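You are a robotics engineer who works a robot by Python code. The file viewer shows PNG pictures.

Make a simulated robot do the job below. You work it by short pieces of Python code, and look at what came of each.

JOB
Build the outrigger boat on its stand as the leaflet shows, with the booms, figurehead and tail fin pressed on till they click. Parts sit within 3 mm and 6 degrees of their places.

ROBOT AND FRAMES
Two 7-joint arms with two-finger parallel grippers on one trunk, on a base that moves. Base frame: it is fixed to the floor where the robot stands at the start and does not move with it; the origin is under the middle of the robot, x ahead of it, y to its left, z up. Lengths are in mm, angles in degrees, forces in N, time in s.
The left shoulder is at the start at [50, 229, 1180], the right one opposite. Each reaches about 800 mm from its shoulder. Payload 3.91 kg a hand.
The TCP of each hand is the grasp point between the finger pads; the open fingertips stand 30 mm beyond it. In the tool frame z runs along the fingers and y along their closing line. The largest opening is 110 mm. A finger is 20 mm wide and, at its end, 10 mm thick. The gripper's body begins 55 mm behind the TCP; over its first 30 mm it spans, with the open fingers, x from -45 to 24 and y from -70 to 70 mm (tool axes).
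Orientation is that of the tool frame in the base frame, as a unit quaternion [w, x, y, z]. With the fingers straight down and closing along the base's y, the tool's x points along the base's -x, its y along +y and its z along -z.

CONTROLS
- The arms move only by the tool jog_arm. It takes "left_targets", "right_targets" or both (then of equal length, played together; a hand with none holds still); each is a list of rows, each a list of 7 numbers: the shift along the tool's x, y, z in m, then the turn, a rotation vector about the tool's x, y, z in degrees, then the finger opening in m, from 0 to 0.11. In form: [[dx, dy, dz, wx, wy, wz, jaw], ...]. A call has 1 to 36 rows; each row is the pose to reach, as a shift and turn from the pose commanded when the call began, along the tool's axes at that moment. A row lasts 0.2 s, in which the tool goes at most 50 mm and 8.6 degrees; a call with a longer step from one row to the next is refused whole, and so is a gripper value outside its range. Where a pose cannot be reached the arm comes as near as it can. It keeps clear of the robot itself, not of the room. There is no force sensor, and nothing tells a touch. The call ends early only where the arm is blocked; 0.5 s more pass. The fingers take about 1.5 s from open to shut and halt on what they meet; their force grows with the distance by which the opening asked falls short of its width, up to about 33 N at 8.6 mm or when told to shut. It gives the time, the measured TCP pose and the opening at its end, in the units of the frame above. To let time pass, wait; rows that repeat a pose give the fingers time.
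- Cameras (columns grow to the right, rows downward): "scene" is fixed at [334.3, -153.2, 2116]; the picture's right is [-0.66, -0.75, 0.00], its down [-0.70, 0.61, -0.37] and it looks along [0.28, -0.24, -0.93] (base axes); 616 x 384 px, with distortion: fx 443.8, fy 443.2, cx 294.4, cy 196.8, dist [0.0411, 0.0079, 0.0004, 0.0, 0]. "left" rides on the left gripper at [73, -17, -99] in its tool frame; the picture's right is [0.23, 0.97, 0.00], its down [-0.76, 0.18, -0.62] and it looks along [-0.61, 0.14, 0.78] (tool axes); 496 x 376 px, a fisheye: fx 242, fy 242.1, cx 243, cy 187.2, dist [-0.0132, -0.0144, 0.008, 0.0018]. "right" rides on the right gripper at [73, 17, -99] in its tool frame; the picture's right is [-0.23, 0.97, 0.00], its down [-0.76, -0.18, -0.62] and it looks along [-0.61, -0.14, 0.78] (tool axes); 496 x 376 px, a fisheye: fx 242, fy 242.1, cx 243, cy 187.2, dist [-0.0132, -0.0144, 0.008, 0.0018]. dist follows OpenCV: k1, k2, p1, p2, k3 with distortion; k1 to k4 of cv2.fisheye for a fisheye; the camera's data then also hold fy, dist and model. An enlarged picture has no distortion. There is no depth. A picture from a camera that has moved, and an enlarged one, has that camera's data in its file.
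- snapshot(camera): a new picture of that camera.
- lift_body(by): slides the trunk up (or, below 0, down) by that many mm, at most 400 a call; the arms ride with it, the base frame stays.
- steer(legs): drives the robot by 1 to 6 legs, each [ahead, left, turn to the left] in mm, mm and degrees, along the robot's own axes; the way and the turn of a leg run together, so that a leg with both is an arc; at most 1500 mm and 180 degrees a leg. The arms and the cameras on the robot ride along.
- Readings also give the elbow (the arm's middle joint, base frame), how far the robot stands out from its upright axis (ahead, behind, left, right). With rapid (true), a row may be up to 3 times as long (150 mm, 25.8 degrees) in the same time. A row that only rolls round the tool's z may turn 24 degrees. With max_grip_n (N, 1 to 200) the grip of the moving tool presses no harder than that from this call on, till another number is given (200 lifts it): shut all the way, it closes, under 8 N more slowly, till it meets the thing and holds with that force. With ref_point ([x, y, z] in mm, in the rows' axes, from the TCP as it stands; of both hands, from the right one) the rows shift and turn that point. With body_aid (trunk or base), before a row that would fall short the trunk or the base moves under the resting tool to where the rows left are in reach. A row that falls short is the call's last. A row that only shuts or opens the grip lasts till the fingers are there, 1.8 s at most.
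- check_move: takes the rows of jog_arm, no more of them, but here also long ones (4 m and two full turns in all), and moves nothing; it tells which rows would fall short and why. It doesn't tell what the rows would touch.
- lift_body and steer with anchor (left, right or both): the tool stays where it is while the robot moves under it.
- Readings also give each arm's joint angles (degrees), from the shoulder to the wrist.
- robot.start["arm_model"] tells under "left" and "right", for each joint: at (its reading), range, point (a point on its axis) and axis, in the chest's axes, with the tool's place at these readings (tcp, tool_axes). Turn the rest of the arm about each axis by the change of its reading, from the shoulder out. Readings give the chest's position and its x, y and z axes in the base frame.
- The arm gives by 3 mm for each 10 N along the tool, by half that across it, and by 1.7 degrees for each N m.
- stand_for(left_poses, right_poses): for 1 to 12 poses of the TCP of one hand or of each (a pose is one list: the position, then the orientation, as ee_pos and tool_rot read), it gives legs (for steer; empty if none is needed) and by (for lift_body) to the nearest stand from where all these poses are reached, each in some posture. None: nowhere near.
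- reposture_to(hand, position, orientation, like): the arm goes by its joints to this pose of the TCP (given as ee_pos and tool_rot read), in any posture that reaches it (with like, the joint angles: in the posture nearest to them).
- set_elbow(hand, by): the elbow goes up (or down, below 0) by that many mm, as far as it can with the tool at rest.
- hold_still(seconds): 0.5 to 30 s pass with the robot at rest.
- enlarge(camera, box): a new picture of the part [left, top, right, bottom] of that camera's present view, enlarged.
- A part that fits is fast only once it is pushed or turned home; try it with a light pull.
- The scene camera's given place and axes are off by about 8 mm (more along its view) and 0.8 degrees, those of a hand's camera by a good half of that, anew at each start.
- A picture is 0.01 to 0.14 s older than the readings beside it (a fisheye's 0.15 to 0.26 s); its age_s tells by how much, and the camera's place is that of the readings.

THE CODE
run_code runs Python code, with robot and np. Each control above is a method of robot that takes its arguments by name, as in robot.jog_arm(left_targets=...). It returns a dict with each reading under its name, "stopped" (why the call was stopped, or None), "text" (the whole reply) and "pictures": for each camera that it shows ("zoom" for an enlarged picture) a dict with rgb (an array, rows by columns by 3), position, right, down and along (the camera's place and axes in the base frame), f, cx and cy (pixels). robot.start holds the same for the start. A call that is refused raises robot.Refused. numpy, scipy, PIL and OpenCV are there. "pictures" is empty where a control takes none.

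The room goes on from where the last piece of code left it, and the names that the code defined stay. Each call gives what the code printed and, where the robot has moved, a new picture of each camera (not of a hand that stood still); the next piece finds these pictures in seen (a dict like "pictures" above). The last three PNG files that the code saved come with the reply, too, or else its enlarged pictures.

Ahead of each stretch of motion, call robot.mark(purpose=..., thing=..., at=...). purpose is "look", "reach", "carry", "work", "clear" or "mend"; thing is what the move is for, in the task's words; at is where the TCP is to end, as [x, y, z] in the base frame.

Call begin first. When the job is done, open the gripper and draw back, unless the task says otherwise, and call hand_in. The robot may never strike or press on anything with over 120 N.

Request:
begin()

```text
The code runs in /workdir/runs/start0.
clock: 0.0
left_ee_pos: [467.4, -2.6, 1082.6]
left_tool_rot: [0.001, 0.001, 1.0, 0.0]
left_opening: 110.2
left_joint angles: [106.5, 11.6, -95.5, 82.1, -73.7, 90.1, -110.2]
left_elbow: [345.4, 274.1, 1266.3]
right_ee_pos: [294.9, -379.7, 1119.3]
right_tool_rot: [0.0, 0.0, 1.0, 0.001]
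right_opening: 110.2
right_joint angles: [46.6, 89.1, -18.2, 125.5, -73.1, 113.1, -140.5]
right_elbow: [72.9, -539.0, 1188.0]
trunk travel left (down, up): [-400.0, 103.0]
robot x, y, heading: [3.6, 0.2, 0.3]
stands out: [512.0, 295.0, 332.0, 601.0]
chest position: [-1.0, -0.8, 1179.9]
chest axes: [[1.0, 0.0, 0.0], [0.0, 1.0, 0.0], [0.0, 0.0, 1.0]]
at 0 s; pictures: scene, right, left
```

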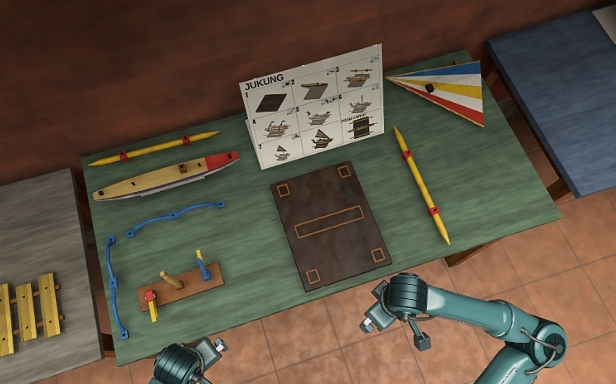

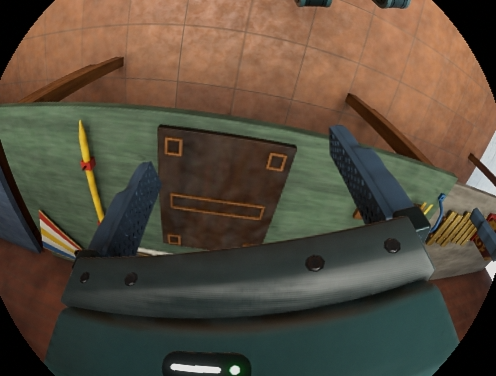

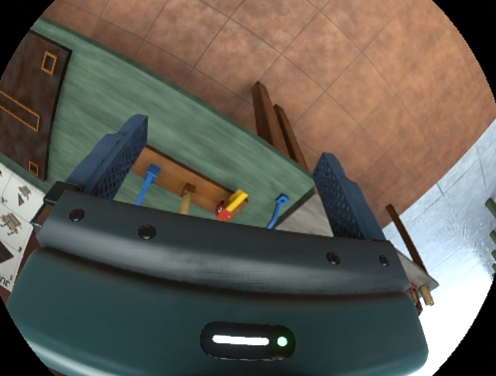

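```python
from PIL import Image
import cv2, json
print(robot.start.keys())
print(robot.start['arm_model'])
for k,v in robot.start['pictures'].items():
    print(k, {kk:(vv if kk!='rgb' else vv.shape) for kk,vv in v.items()})
r=robot.enlarge(camera='scene', box=[232,36,396,176])
z=r['pictures']['zoom']
print({kk:(vv if kk!='rgb' else vv.shape) for kk,vv in z.items()})
print(r['text'])
```

```text
dict_keys(['stopped', 'text', 'clock', 'left_ee_pos', 'left_tool_rot', 'left_opening', 'left_joint angles', 'left_elbow', 'right_ee_pos', 'right_tool_rot', 'right_opening', 'right_joint angles', 'right_elbow', 'trunk travel left (down, up)', 'robot x, y, heading', 'stands out', 'chest position', 'chest axes', 'pictures', 'arm_model'])
{'left': {'at': [106.55, 11.58, -95.54, 82.11, -73.67, 90.15, -110.22], 'range': [[-66.0, 170.0], [-23.0, 147.0], [-147.0, 147.0], [2.0, 144.0], [-164.0, 164.0], [-115.0, 115.0], [-172.0, 172.0]], 'point': [[50.0, 164.6, 0.0], [50.0, 229.0, 0.0], [137.3, 247.7, 25.9], [345.5, 271.7, 85.8], [396.7, 188.3, 91.7], [467.3, -3.1, 92.3], [467.3, -3.1, 37.3]], 'axis': [[0.0, -1.0, 0.0], [-0.2848, 0.0, 0.9586], [-0.9391, -0.2008, -0.279], [0.2649, 0.0945, -0.9596], [-0.3459, 0.9383, -0.0031], [0.9383, 0.3459, 0.0001], [-0.0003, 0.0004, 1.0]], 'slides': [False, False, False, False, False, False, False], 'tcp': [467.3, -3.2, -97.7], 'tool_axes': [[-1.0, -0.0003, -0.0003], [-0.0003, 1.0, -0.0004], [0.0003, -0.0004, -1.0]]}, 'right': {'at': [46.56, 89.11, -18.21, 125.49, -73.12, 113.12, -140.55], 'range': [[-66.0, 170.0], [-23.0, 147.0], [-147.0, 147.0], [2.0, 144.0], [-164.0, 164.0], [-115.0, 115.0], [-172.0, 172.0]], 'point': [[50.0, -164.6, 0.0], [50.0, -229.0, 0.0], [51.1, -322.0, -1.0], [71.1, -538.9, 6.2], [149.7, -499.0, 49.2], [294.5, -379.8, 129.4], [294.5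, -379.8, 74.4]], 'axis': [[0.0, -1.0, 0.0], [-0.6876, 0.0, -0.7261], [0.0113, -0.9999, -0.0107], [-0.4748, -0.0148, 0.88], [0.71, 0.5844, 0.3929], [-0.6355, 0.7721, 0.0], [0.0001, 0.0002, -1.0]], 'slides': [False, False, False, False, False, False, False], 'tcp': [294.5, -379.7, -60.6], 'tool_axes': [[-1.0, 0.0, -0.0001], [0.0, 1.0, 0.0002], [0.0001, 0.0002, -1.0]]}}
scene {'position': array([ 334.3, -153.2, 2116. ]), 'right': array([-0.6567, -0.7542,  0.    ]), 'down': array([-0.7   ,  0.6095, -0.372 ]), 'along': array([ 0.2806, -0.2443, -0.9282]), 'f': 443.8, 'cx': 294.4, 'cy': 196.8, 'fy': 443.2, 'dist': array([0.0411, 0.0079, 0.0004, 0.    , 0.    ]), 'model': 'radial', 'age_s': 0.044, 'rgb': (384, 616, 3)}
right {'position': array([ 221. , -362.3, 1217.5]), 'right': array([ 2.277e-01,  9.738e-01, -2.000e-04]), 'down': array([ 0.7619, -0.1781,  0.6227]), 'along': array([ 0.6063, -0.142 , -0.7825]), 'f': 242.0, 'cx': 243.0, 'cy': 187.2, 'fy': 242.1, 'dist': array([-0.0132, -0.0144,  0.008 ,  0.0018]), 'model': 'fisheye', 'age_s': 0.183, 'rgb': (376, 496, 3)}
left {'position': array([ 393.5,  -21.1, 1181.1]), 'right': array([-2.264e-01,  9.741e-01,  3.000e-04]), 'down': array([0.762 , 0.177 , 0.6229]), 'along': array([ 0.6067,  0.1412, -0.7823]), 'f': 242.0, 'cx': 243.0, 'cy': 187.2, 'fy': 242.1, 'dist': array([-0.0132, -0.0144,  0.008 ,  0.0018]), 'model': 'fisheye', 'age_s': 0.234, 'rgb': (376, 496, 3)}
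{'position': array([ 334.3, -153.2, 2116. ]), 'right': array([-0.6567, -0.7542,  0.    ]), 'down': array([-0.7   ,  0.6095, -0.372 ]), 'along': array([ 0.2806, -0.2443, -0.9282]), 'f': 1226.0, 'cx': 253.9, 'cy': 442.2, 'age_s': 0.044, 'rgb': (385, 616, 3)}
2.76 times; it has an f, cx and cy of its own
at 0 s; pictures: 002_zoom.png
```

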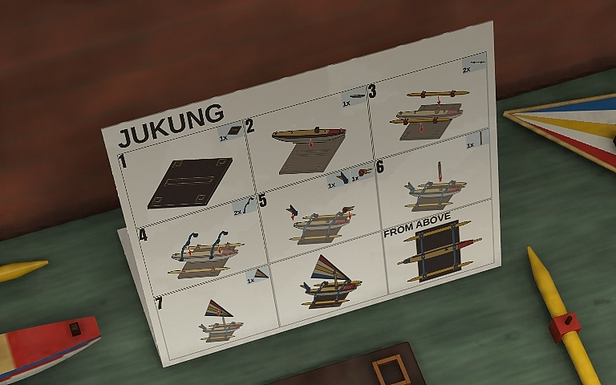

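```python
def zoom(cam, box, name=None, scale=None):
    r=robot.enlarge(camera=cam, box=box)
    z=r['pictures']['zoom']
    if name:
        im=Image.fromarray(z['rgb'])
        if scale: im=im.resize((int(im.width*scale),int(im.height*scale)),Image.LANCZOS)
        im.save(name)
    return z
z1=zoom('scene',[245,72,335,128],'a.png',2)
z2=zoom('scene',[300,52,390,108],'b.png',2)
z3=zoom('scene',[252,108,342,164],'c.png',2)
```

```text
at 0 s; pictures: a.png, b.png, c.png
```

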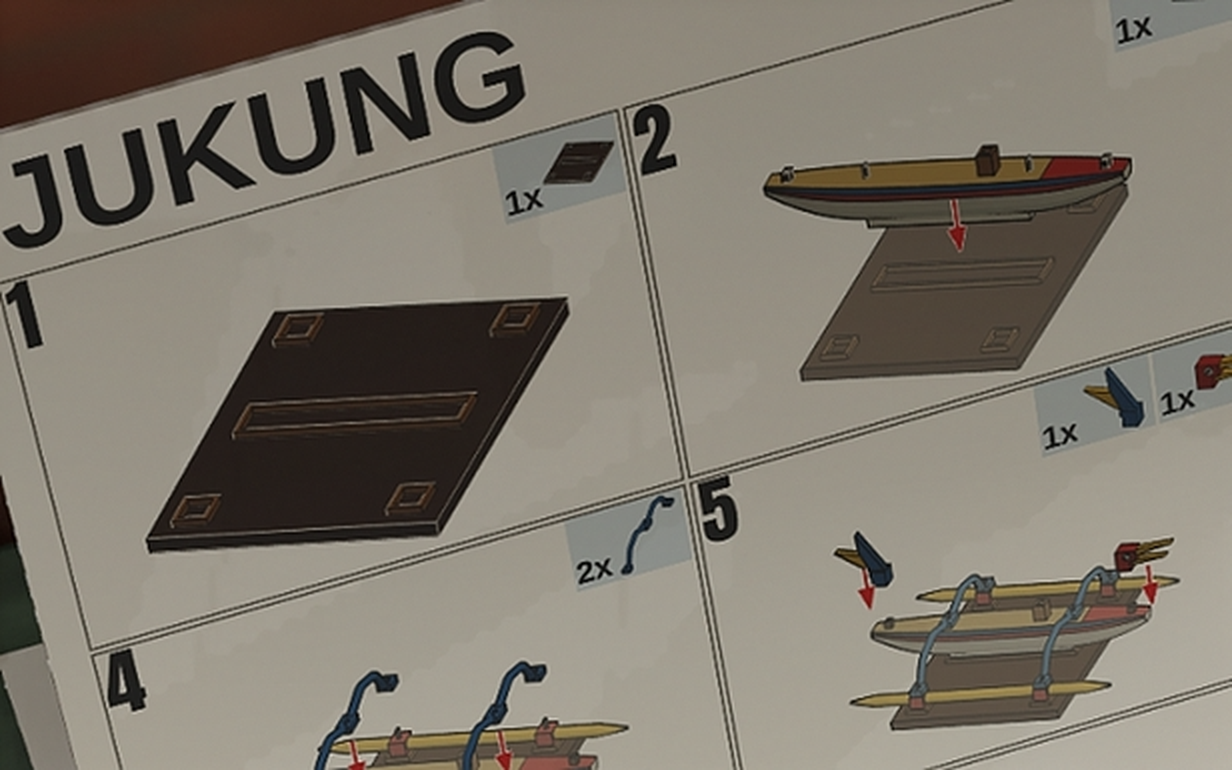

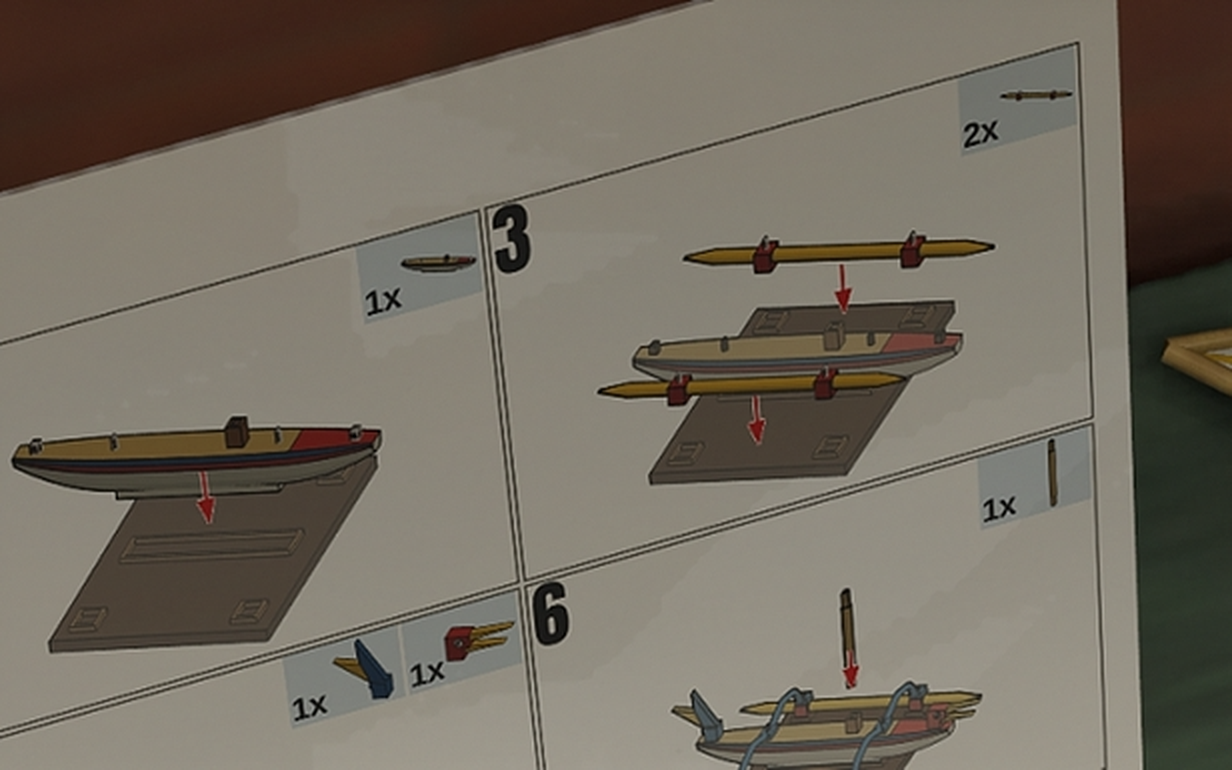

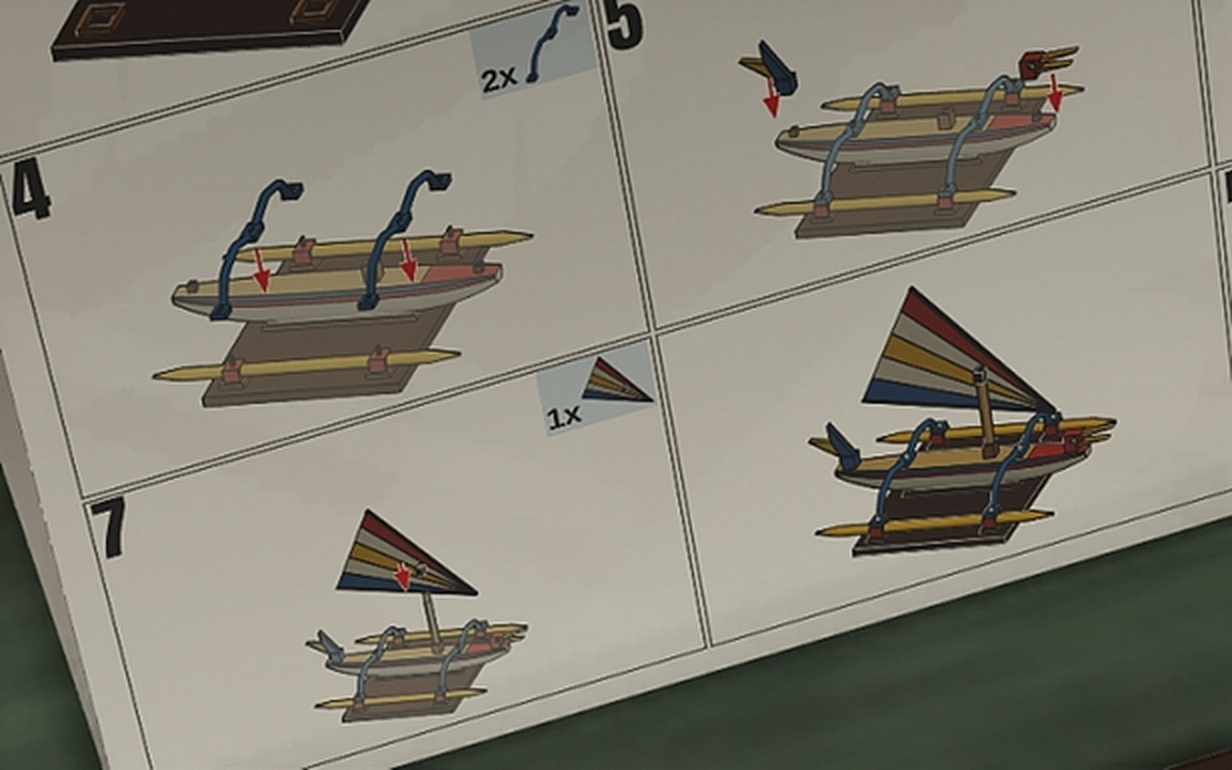

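```python
z1=zoom('scene',[300,88,390,144],'a.png',2)
z2=zoom('scene',[300,112,390,168],'b.png',2)
```

```text
at 0 s; pictures: a.png, b.png
```

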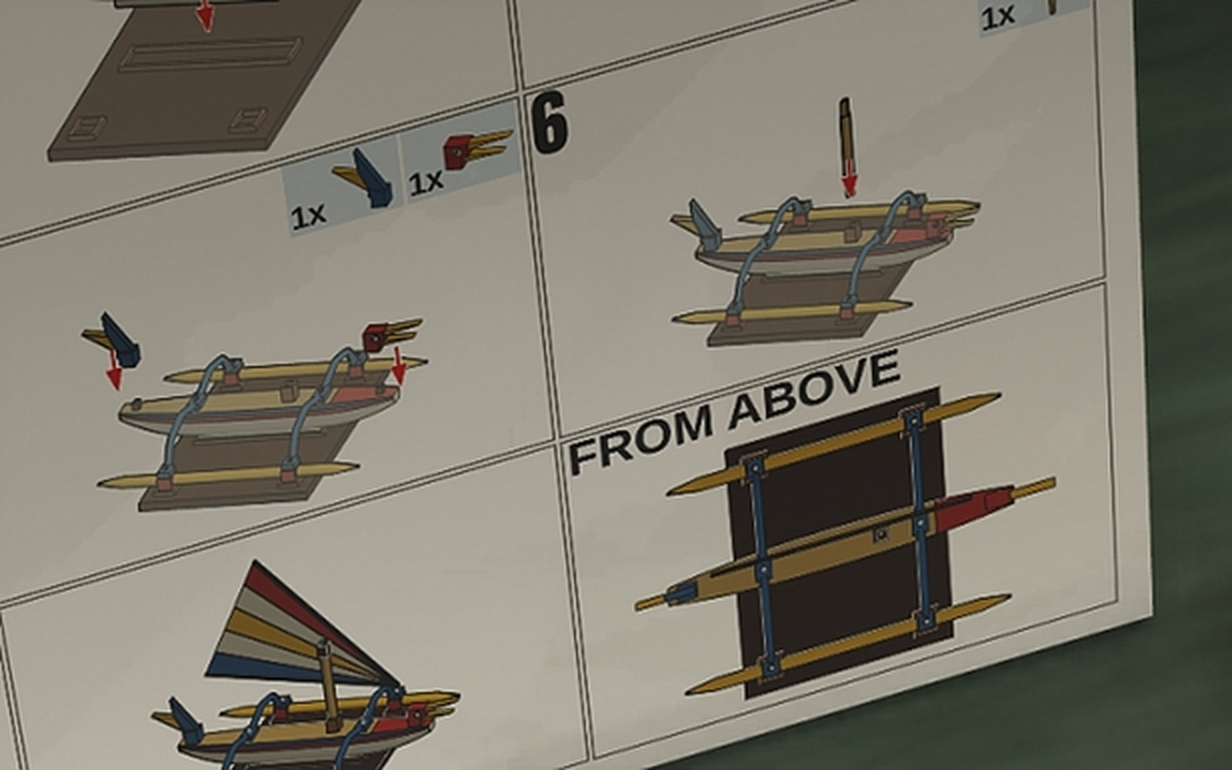

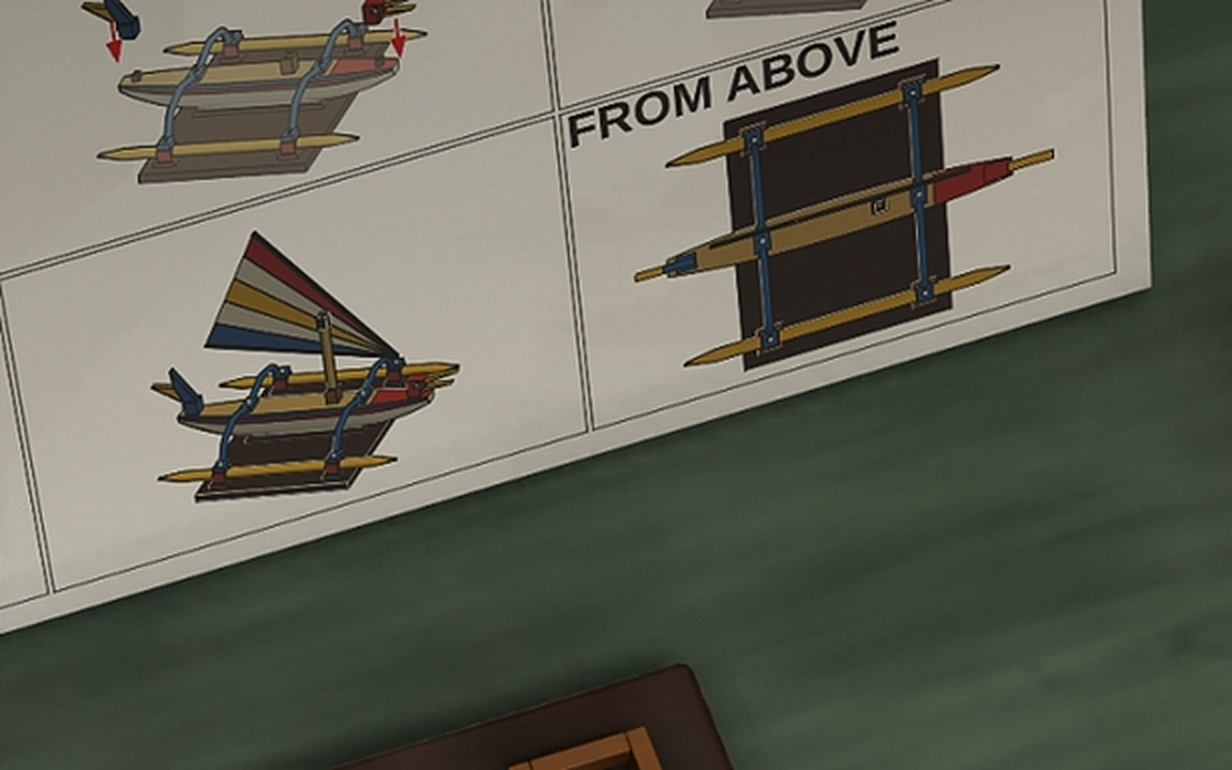

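```python
zA=zoom('scene',[80,120,250,226],'a.png',2)
zB=zoom('scene',[90,190,260,350],'b.png',2)
zC=zoom('scene',[250,150,410,300],'c.png',2)
```

```text
at 0 s; pictures: a.png, b.png, c.png
```

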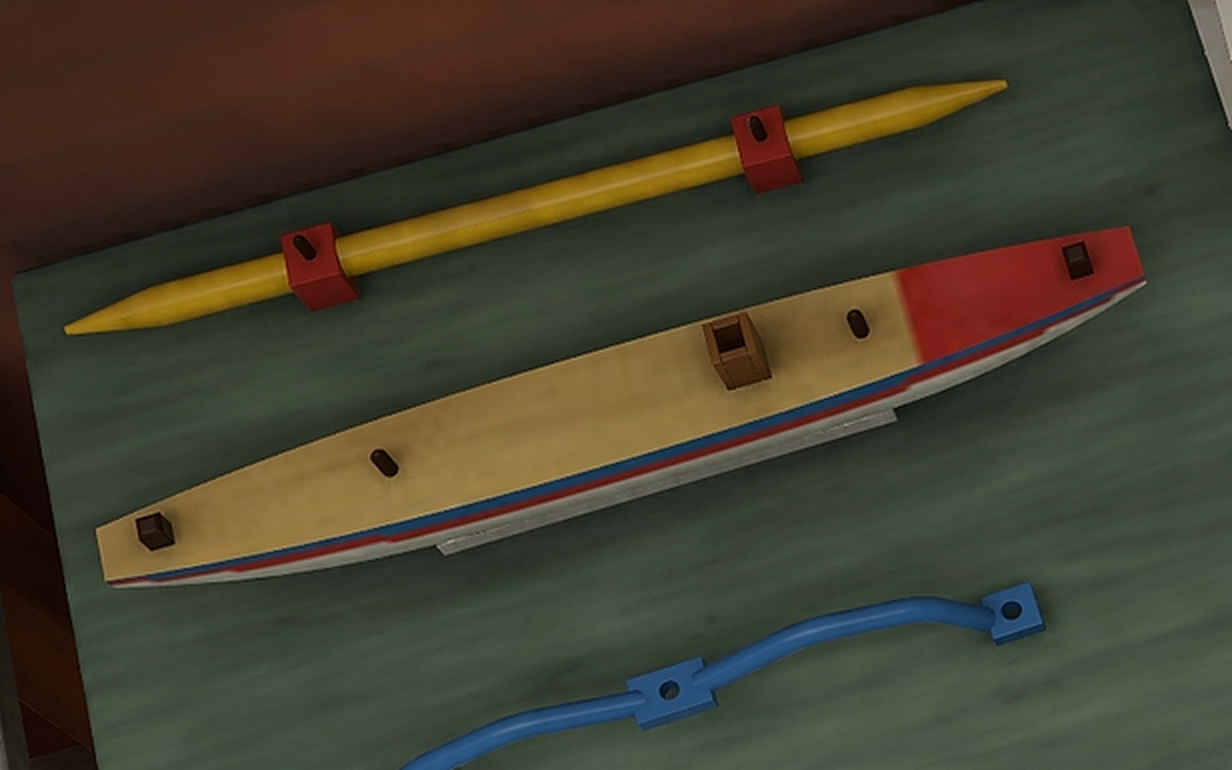

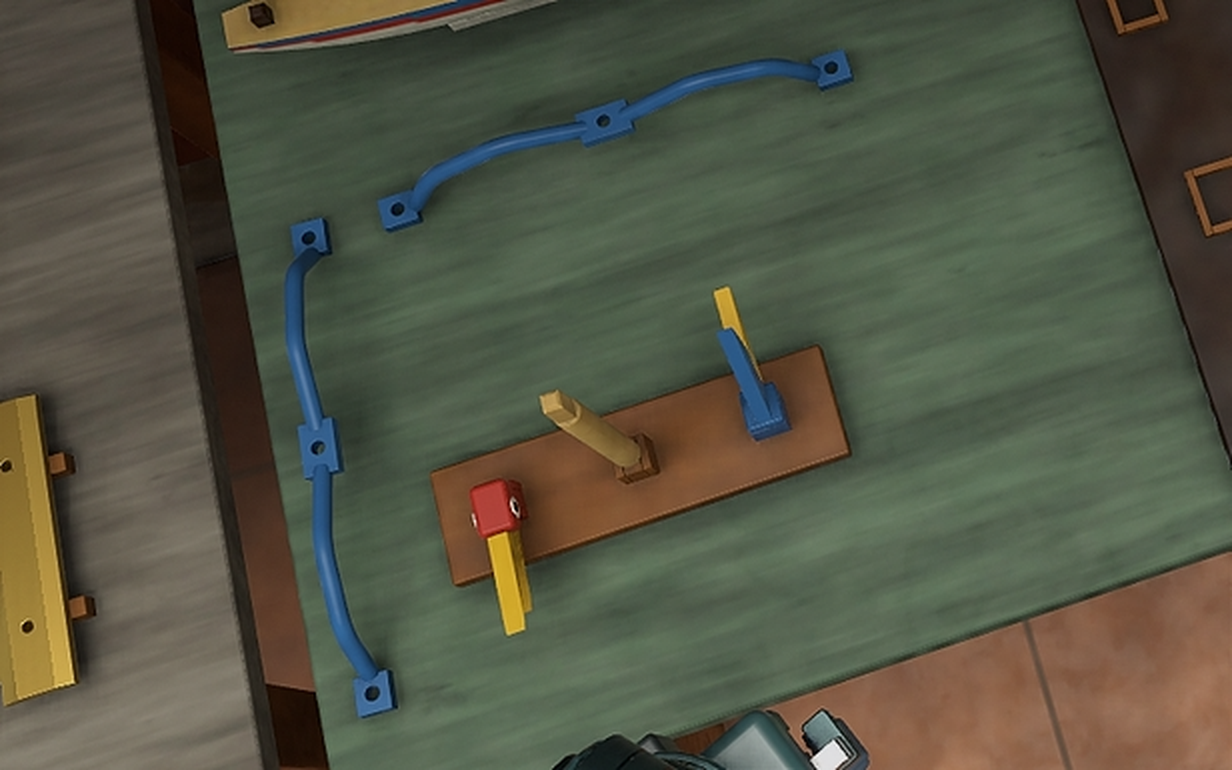

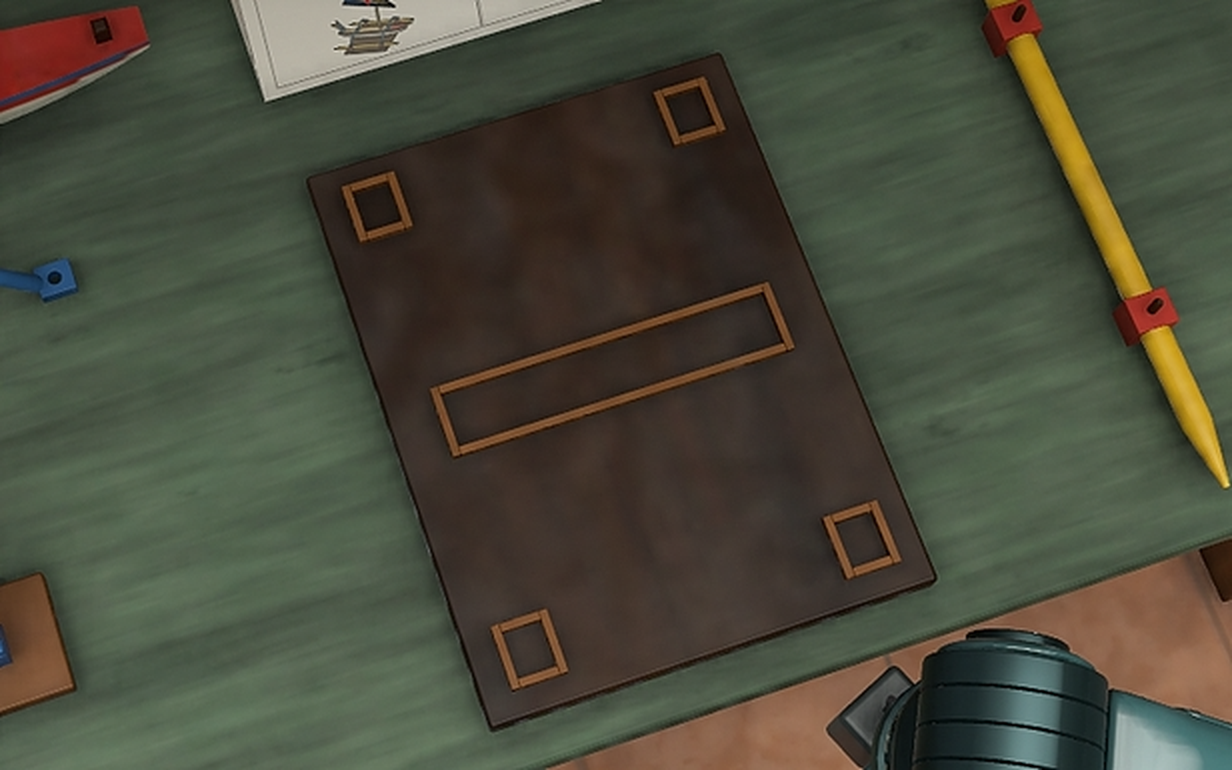

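```python
zD=zoom('scene',[380,50,500,135],'a.png',2)
zE=zoom('scene',[360,120,490,255],'b.png',2)
zF=zoom('scene',[128,240,232,328],'c.png',2)
```

```text
at 0 s; pictures: a.png, b.png, c.png
```

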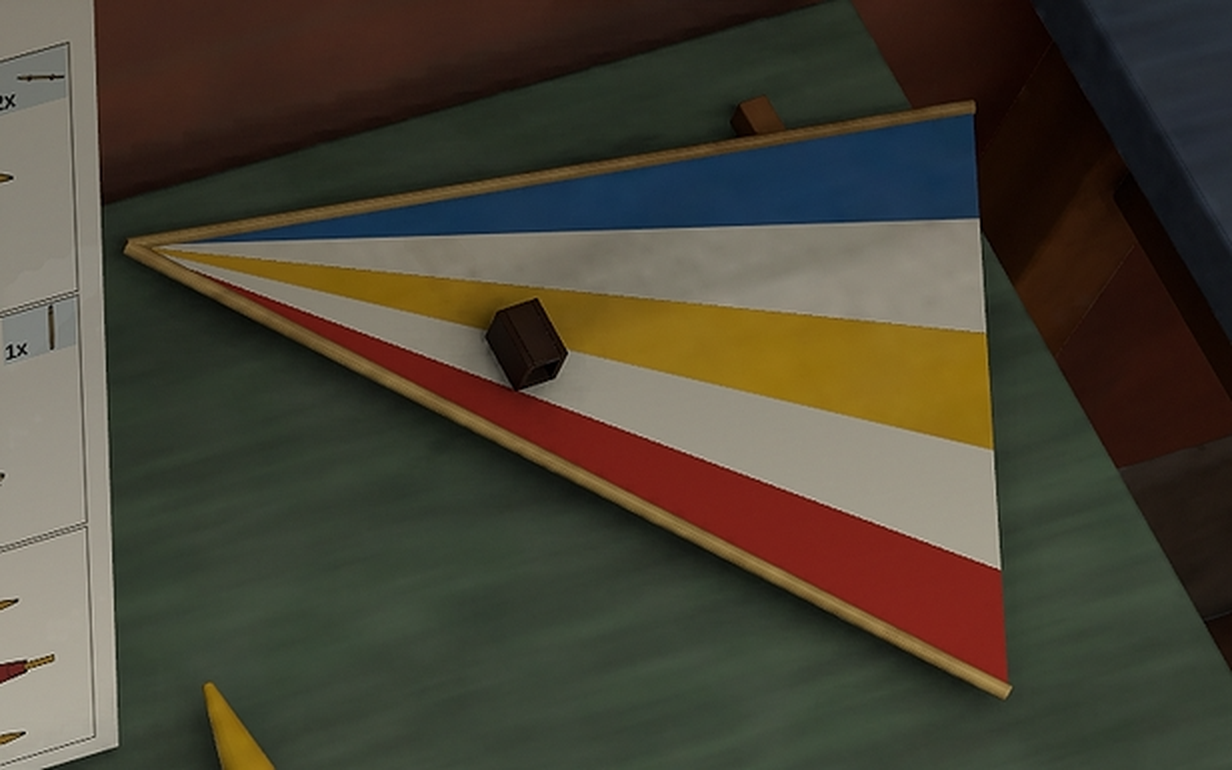

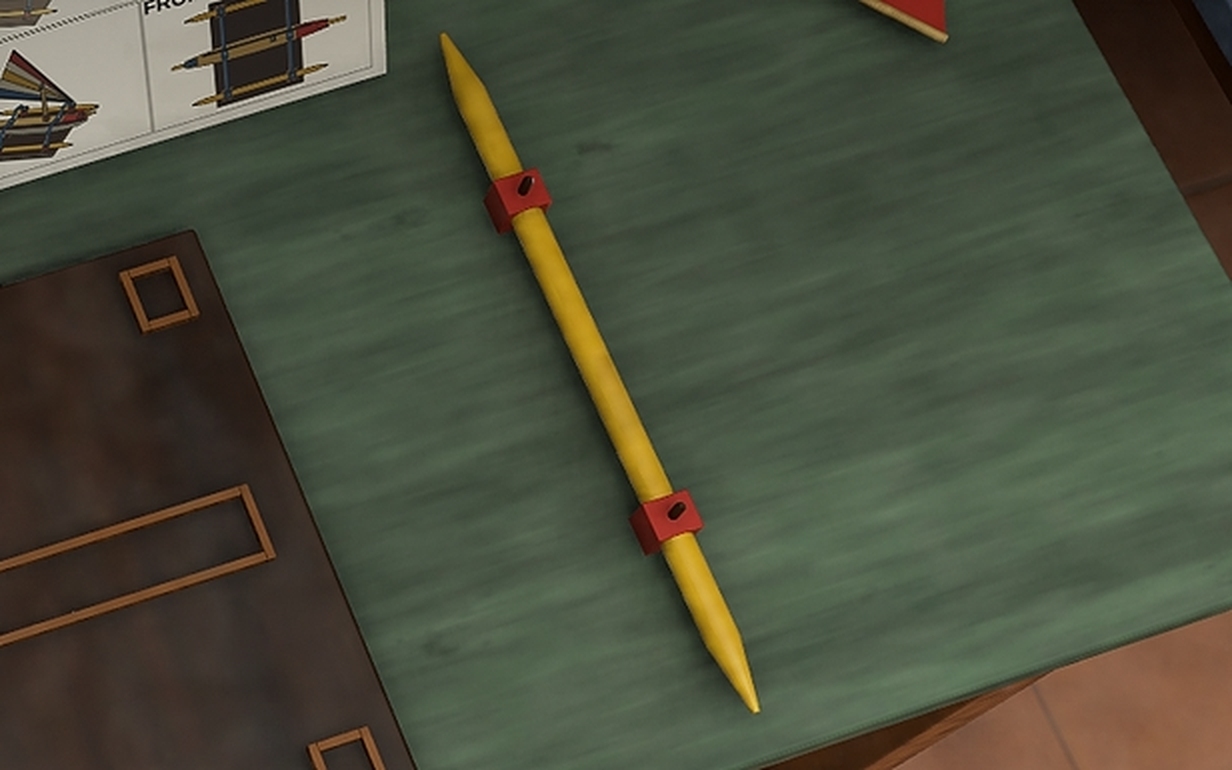

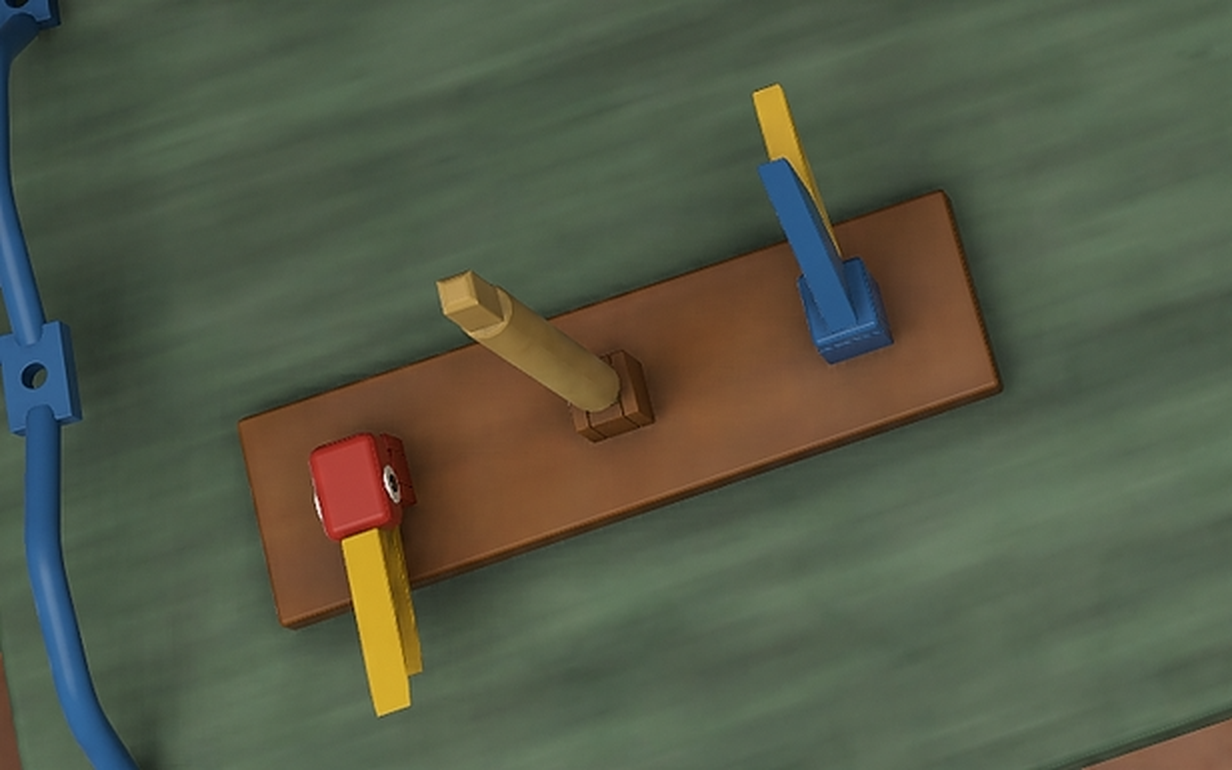

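```python
from scipy.spatial.transform import Rotation as Rot
from scipy.optimize import least_squares
np.set_printoptions(precision=2,suppress=True,linewidth=150)
def Rcam(p):
    R=np.stack([p['right'],p['down'],p['along']],1)
    U,_,Vt=np.linalg.svd(R); return U@Vt
def norm_xy(p,uv):
    uv=np.atleast_2d(np.array(uv,float))
    K=np.array([[p['f'],0,p['cx']],[0,p.get('fy',p['f']),p['cy']],[0,0,1]])
    if p.get('model')=='fisheye':
        return cv2.fisheye.undistortPoints(uv.reshape(-1,1,2),K,np.array(p['dist'],float)).reshape(-1,2)
    if p.get('model')=='radial':
        return cv2.undistortPoints(uv.reshape(-1,1,2),K,np.array(p['dist'],float)).reshape(-1,2)
    return (uv-[p['cx'],p['cy']])/p['f']
def ray(p,uv):
    n=norm_xy(p,uv); d=np.c_[n,np.ones(len(n))]@Rcam(p).T
    return d/np.linalg.norm(d,axis=1,keepdims=True)
def onz(p,uv,z):
    d=ray(p,uv); o=p['position']
    return o+d*((z-o[2])/d[:,2:3])
def tri(obs):
    A=np.zeros((3,3));b=np.zeros(3);L=[]
    for p,uv in obs:
        d=ray(p,uv)[0];M=np.eye(3)-np.outer(d,d);A+=M;b+=M@p['position'];L.append((M,p['position']))
    X=np.linalg.solve(A,b)
    return X,[round(float(np.linalg.norm(M@(X-o))),2) for M,o in L]
zR=zoom('right',[140,105,310,260],'a.png',2)
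print({k:v for k,v in zR.items() if k!='rgb'},zR['rgb'].shape)
zL=zoom('left',[120,130,310,240],'b.png',2)
print({k:v for k,v in zL.items() if k!='rgb'},zL['rgb'].shape)
```

```text
{'position': array([ 221. , -362.3, 1217.5]), 'right': array([ 0.23,  0.97, -0.  ]), 'down': array([ 0.76, -0.18,  0.62]), 'along': array([ 0.61, -0.14, -0.78]), 'f': 641.2, 'cx': 305.3, 'cy': 262.9, 'age_s': 0.183} (496, 496, 3)
{'position': array([ 393.5,  -21.1, 1181.1]), 'right': array([-0.23,  0.97,  0.  ]), 'down': array([0.76, 0.18, 0.62]), 'along': array([ 0.61,  0.14, -0.78]), 'f': 574.6, 'cx': 328.9, 'cy': 254.0, 'age_s': 0.234} (496, 496, 3)
at 0 s; pictures: a.png, b.png
```

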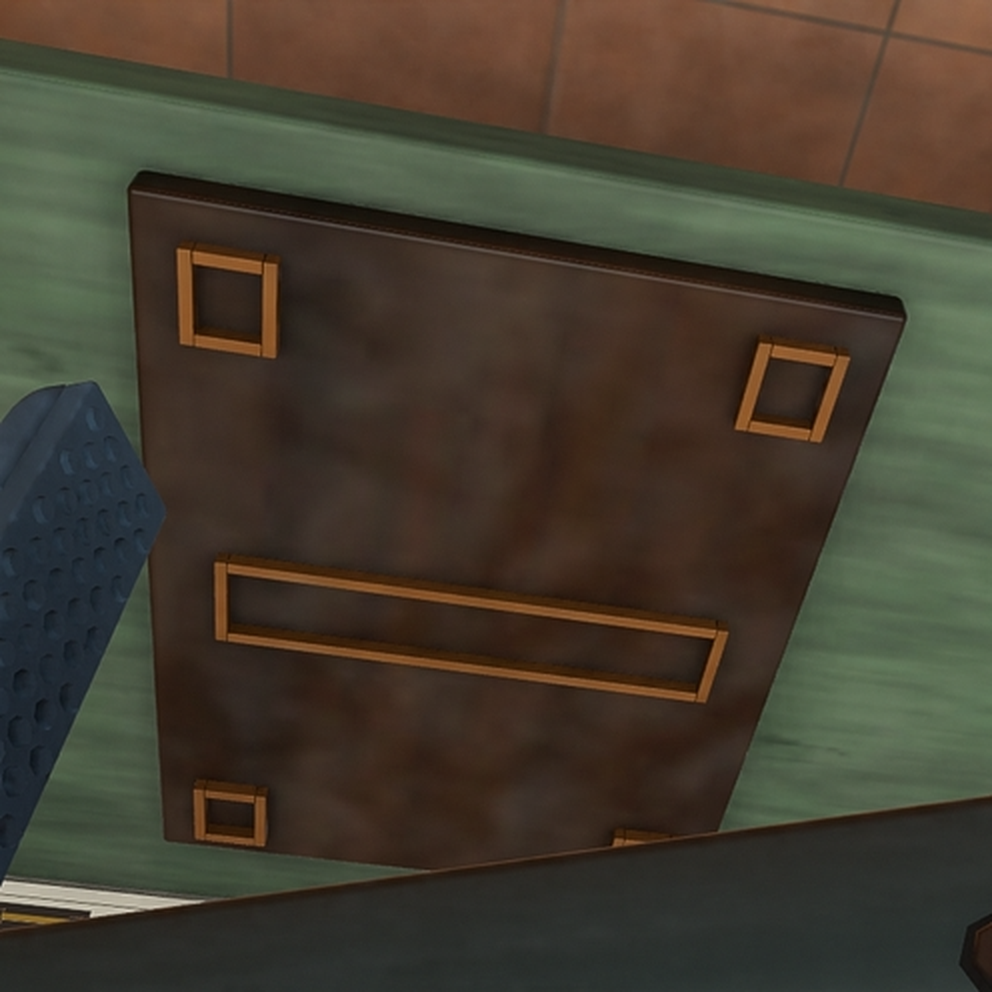

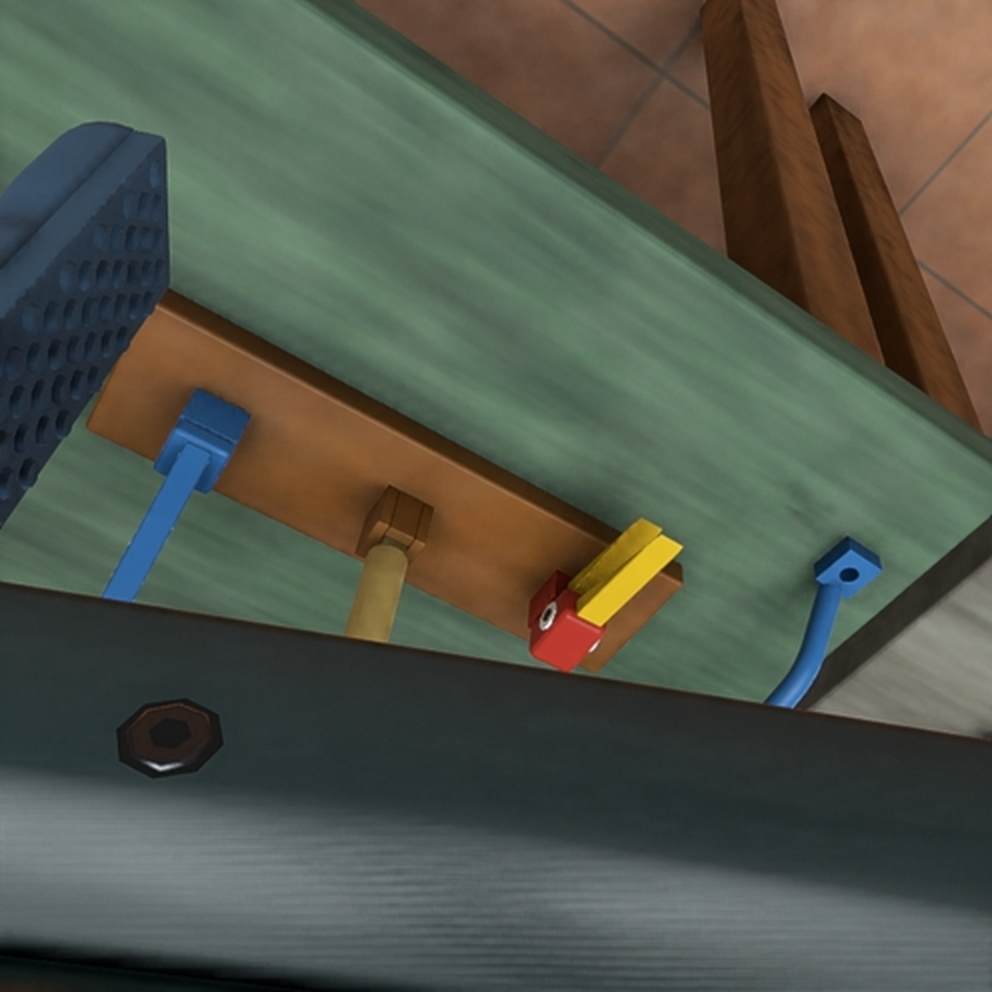

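```python
def h(uv,s=2): return (np.array(uv,float)+0.5)/s-0.5
pairs=[((901,561),(177,249)),((846,579),(278,264)),((823,517),(276,358)),((878,501),(180,344)),
((794,348),(215,561)),((455,457),(728,631)),((430,389),(707,702)),((768,282),(215,639)),
((568,672),(758,345)),((513,690),(850,356)),((491,625),(821,442)),((546,609),(735,430)),
((724,130),(193,789)),((673,145),(267,796)),((654,93),(265,846)),((707,77),(194,838))]
for a,b in pairs: print(tri([(zC,h(a)),(zR,h(b))]))
print('left')
for a,b in [((372,693),(849,574)),((505,636),(683,546)),((523,630),(663,533))]: print(tri([(zB,h(a)),(zL,h(b))]))
```

```text
(array([ 402.04, -582.7 ,  759.17]), [3.92, 3.92])
(array([ 415.61, -546.82,  763.31]), [5.37, 5.37])
(array([ 451.63, -561.22,  770.03]), [5.53, 5.53])
(array([ 437.08, -595.4 ,  768.7 ]), [4.22, 4.22])
(array([ 539.25, -622.65,  778.89]), [3.75, 3.75])
(array([ 617.19, -409.04,  800.04]), [8.21, 8.21])
(array([ 659.76, -426.19,  799.69]), [7.84, 7.84])
(array([ 580.44, -639.71,  783.06]), [3.54, 3.54])
(array([ 475.83, -372.96,  800.99]), [8.76, 8.76])
(array([ 487.44, -340.89,  804.34]), [9.81, 9.81])
(array([ 524.96, -356.55,  802.  ]), [9.72, 9.72])
(array([ 512.24, -388.09,  799.58]), [8.79, 8.79])
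(array([ 672.56, -690.55,  787.52]), [2.43, 2.43])
(array([ 686.55, -657.33,  787.43]), [3.78, 3.78])
(array([ 720.22, -671.71,  791.31]), [3.83, 3.83])
(array([ 706.6 , -706.13,  790.09]), [3.53, 3.53])
left
(array([743.8 , 152.14, 755.79]), [5.15, 5.15])
(array([708.01,  61.7 , 798.71]), [1.45, 1.45])
(array([704.51,  51.96, 796.53]), [1.42, 1.42])
at 0 s; pictures: none, as the robot has not moved
```

```python
sc=robot.start['pictures']['scene']
for zz in (770,790):
    print(zz)
    for n,uv in dict(tNL=(118,365),tNR=(562,216),tFR=(466,50),tFL=(82,157),hullS=(96,196),hullB=(238,155),f1a=(88,165),f1b=(219,132),f2a=(395,127),f2b=(450,245),b1a=(130,233),b1b=(221,204),b2a=(111,241),b2b=(125,335),rack=(181,288),leafL=(262,169),leafR=(384,133),sailtip=(386,77),sailsock=(431,88),stand=(330,222)).items():
        print(n,onz(sc,uv,zz)[0])
for a,b in pairs: print(onz(zC,h(a),790)[0],onz(zR,h(b),790)[0])
```

```text
770
tNL [682.38 199.67 770.  ]
tNR [  136.04 -1102.99   770.  ]
tFR [  766.44 -1376.32   770.  ]
tFL [1317.89  -64.71  770.  ]
hullS [1165.85  -24.17  770.  ]
hullB [ 982.21 -463.63  770.  ]
f1a [1279.19  -63.87  770.  ]
f1b [1095.31 -469.52  770.  ]
f2a [ 708.98 -943.14  770.  ]
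f2b [ 300.93 -766.61  770.  ]
b1a [988.18 -36.86 770.  ]
b1b [ 878.49 -311.43  770.  ]
b2a [1004.73   21.54  770.  ]
b2b [737.82 141.85 770.  ]
rack [742.02 -56.26 770.  ]
leafL [ 888.25 -491.58  770.  ]
leafR [ 717.24 -897.52  770.  ]
sailtip [  877.29 -1068.77   770.  ]
sailsock [  737.  -1155.7   770. ]
stand [ 601.06 -536.19  770.  ]
790
tNL [677.2  194.43 790.  ]
tNR [  138.98 -1088.88   790.  ]
tFR [  760.02 -1358.15   790.  ]
tFL [1303.28  -66.03  790.  ]
hullS [1153.5   -26.09  790.  ]
hullB [ 972.58 -459.01  790.  ]
f1a [1265.15  -65.2   790.  ]
f1b [1084.   -464.82  790.  ]
f2a [ 703.41 -931.4   790.  ]
f2b [ 301.43 -757.49  790.  ]
b1a [978.46 -38.59 790.  ]
b1b [ 870.4  -309.08  790.  ]
b2a [994.77  18.95 790.  ]
b2b [731.83 137.47 790.  ]
rack [735.97 -57.7  790.  ]
leafL [ 880.02 -486.55  790.  ]
leafR [ 711.55 -886.46  790.  ]
sailtip [  869.22 -1055.17   790.  ]
sailsock [  731.02 -1140.8    790.  ]
stand [ 597.1 -530.5  790. ]
[ 399.07 -576.65  790.  ] [ 390.9  -564.19  790.  ]
[ 412.78 -544.36  790.  ] [ 404.87 -530.74  790.  ]
[ 448.56 -560.65  790.  ] [ 442.04 -546.85  790.  ]
[ 433.94 -592.44  790.  ] [ 427.86 -580.24  790.  ]
[ 536.36 -622.43  790.  ] [ 531.8  -612.22  790.  ]
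[ 620.94 -419.34  790.  ] [ 623.74 -401.88  790.  ]
[ 663.37 -436.23  790.  ] [ 667.24 -419.66  790.  ]
[ 578.04 -640.66  790.  ] [ 575.21 -631.59  790.  ]
[ 479.99 -383.29  790.  ] [ 478.66 -364.88  790.  ]
[ 493.22 -352.16  790.  ] [ 491.55 -331.13  790.  ]
[ 530.11 -367.81  790.  ] [ 529.12 -347.18  790.  ]
[ 515.96 -398.52  790.  ] [ 515.41 -380.09  790.  ]
[ 671.14 -691.94  790.  ] [ 670.24 -686.04  790.  ]
[ 684.89 -660.16  790.  ] [ 683.93 -651.49  790.  ]
[ 719.63 -676.09  790.  ] [ 721.85 -668.46  790.  ]
[ 705.51 -709.68  790.  ] [ 707.02 -702.35  790.  ]
at 0 s; pictures: none, as the robot has not moved
```

```python
TH=np.radians(-22.8)
U=np.array([np.cos(TH),np.sin(TH),0]);V=np.array([-np.sin(TH),np.cos(TH),0]);Z=np.array([0,0,1.])
def T2B(u,v,z): return u*U+v*V+z*Z
def B2T(p): p=np.asarray(p); return np.stack([p@U,p@V,p[...,2]],-1)
def q_of(R): x,y,z,w=Rot.from_matrix(R).as_quat(); return [w,x,y,z]
def R_of(q): return Rot.from_quat([q[1],q[2],q[3],q[0]]).as_matrix()
Rdown=np.diag([-1.,1,-1])
def Rz(d): return Rot.from_euler('z',d,degrees=True).as_matrix()
def Rax(a,d): return Rot.from_rotvec(np.radians(d)*np.array(a)/np.linalg.norm(a)).as_matrix()
def Rt(yaw,tilt=0):
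    # yaw in table frame; tilt: fingers lean away from robot (about V)
    return Rax(V,-tilt)@Rz(np.degrees(TH)+yaw)@Rdown
def pose(p,R): return [float(x) for x in p]+[float(x) for x in q_of(R)]
for name,p,R in [('float1 down',T2B(1180,205,800),Rt(-90)),('float1 t30',T2B(1180,205,800),Rt(-90,30)),('hull',T2B(1060,185,815),Rt(-90)),('hull+90',T2B(1060,185,815),Rt(90)),('stand',T2B(756,-258,830),Rt(-90))]:
    for hand in ('left','right'):
        r=robot.stand_for(**{hand+'_poses':[pose(p,R)]})
        print(name,hand,{k:v for k,v in r.items() if k not in('pictures',)})
z1=zoom('right',[240,0,480,90],'a.png',2)
z2=zoom('left',[0,0,496,376],'b.png',2)
z3=zoom('scene',[300,220,616,384],'c.png',2)
```

```text
float1 down left {'stopped': None, 'text': 'legs: None\nby: None', 'legs': None, 'by': None}
float1 down right {'stopped': None, 'text': 'legs: None\nby: None', 'legs': None, 'by': None}
float1 t30 left {'stopped': None, 'text': 'legs: [[300.0, -75.0, 0.0], [0.0, 0.0, -90.0]]\nby: -200.0', 'legs': [[300.0, -75.0, 0.0], [0.0, 0.0, -90.0]], 'by': -200.0}
float1 t30 right {'stopped': None, 'text': 'legs: [[300.0, -75.0, 0.0], [0.0, 0.0, 60.0]]\nby: -200.0', 'legs': [[300.0, -75.0, 0.0], [0.0, 0.0, 60.0]], 'by': -200.0}
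hull left {'stopped': None, 'text': 'legs: [[300.0, -75.0, 0.0], [0.0, 0.0, -90.0]]\nby: -100.0', 'legs': [[300.0, -75.0, 0.0], [0.0, 0.0, -90.0]], 'by': -100.0}
hull right {'stopped': None, 'text': 'legs: [[300.0, -75.0, 0.0], [0.0, 0.0, 60.0]]\nby: -100.0', 'legs': [[300.0, -75.0, 0.0], [0.0, 0.0, 60.0]], 'by': -100.0}
hull+90 left {'stopped': None, 'text': 'legs: [[300.0, -75.0, 0.0], [0.0, 0.0, -90.0]]\nby: -100.0', 'legs': [[300.0, -75.0, 0.0], [0.0, 0.0, -90.0]], 'by': -100.0}
hull+90 right {'stopped': None, 'text': 'legs: [[300.0, -75.0, 0.0], [0.0, 0.0, 60.0]]\nby: -100.0', 'legs': [[300.0, -75.0, 0.0], [0.0, 0.0, 60.0]], 'by': -100.0}
stand left {'stopped': None, 'text': 'legs: [[225.0, -375.0, 0.0], [0.0, 0.0, -15.0]]\nby: 0.0', 'legs': [[225.0, -375.0, 0.0], [0.0, 0.0, -15.0]], 'by': 0.0}
stand right {'stopped': None, 'text': 'legs: [[150.0, -75.0, 0.0]]\nby: 0.0', 'legs': [[150.0, -75.0, 0.0]], 'by': 0.0}
at 0 s; pictures: scene, a.png, b.png, c.png
```

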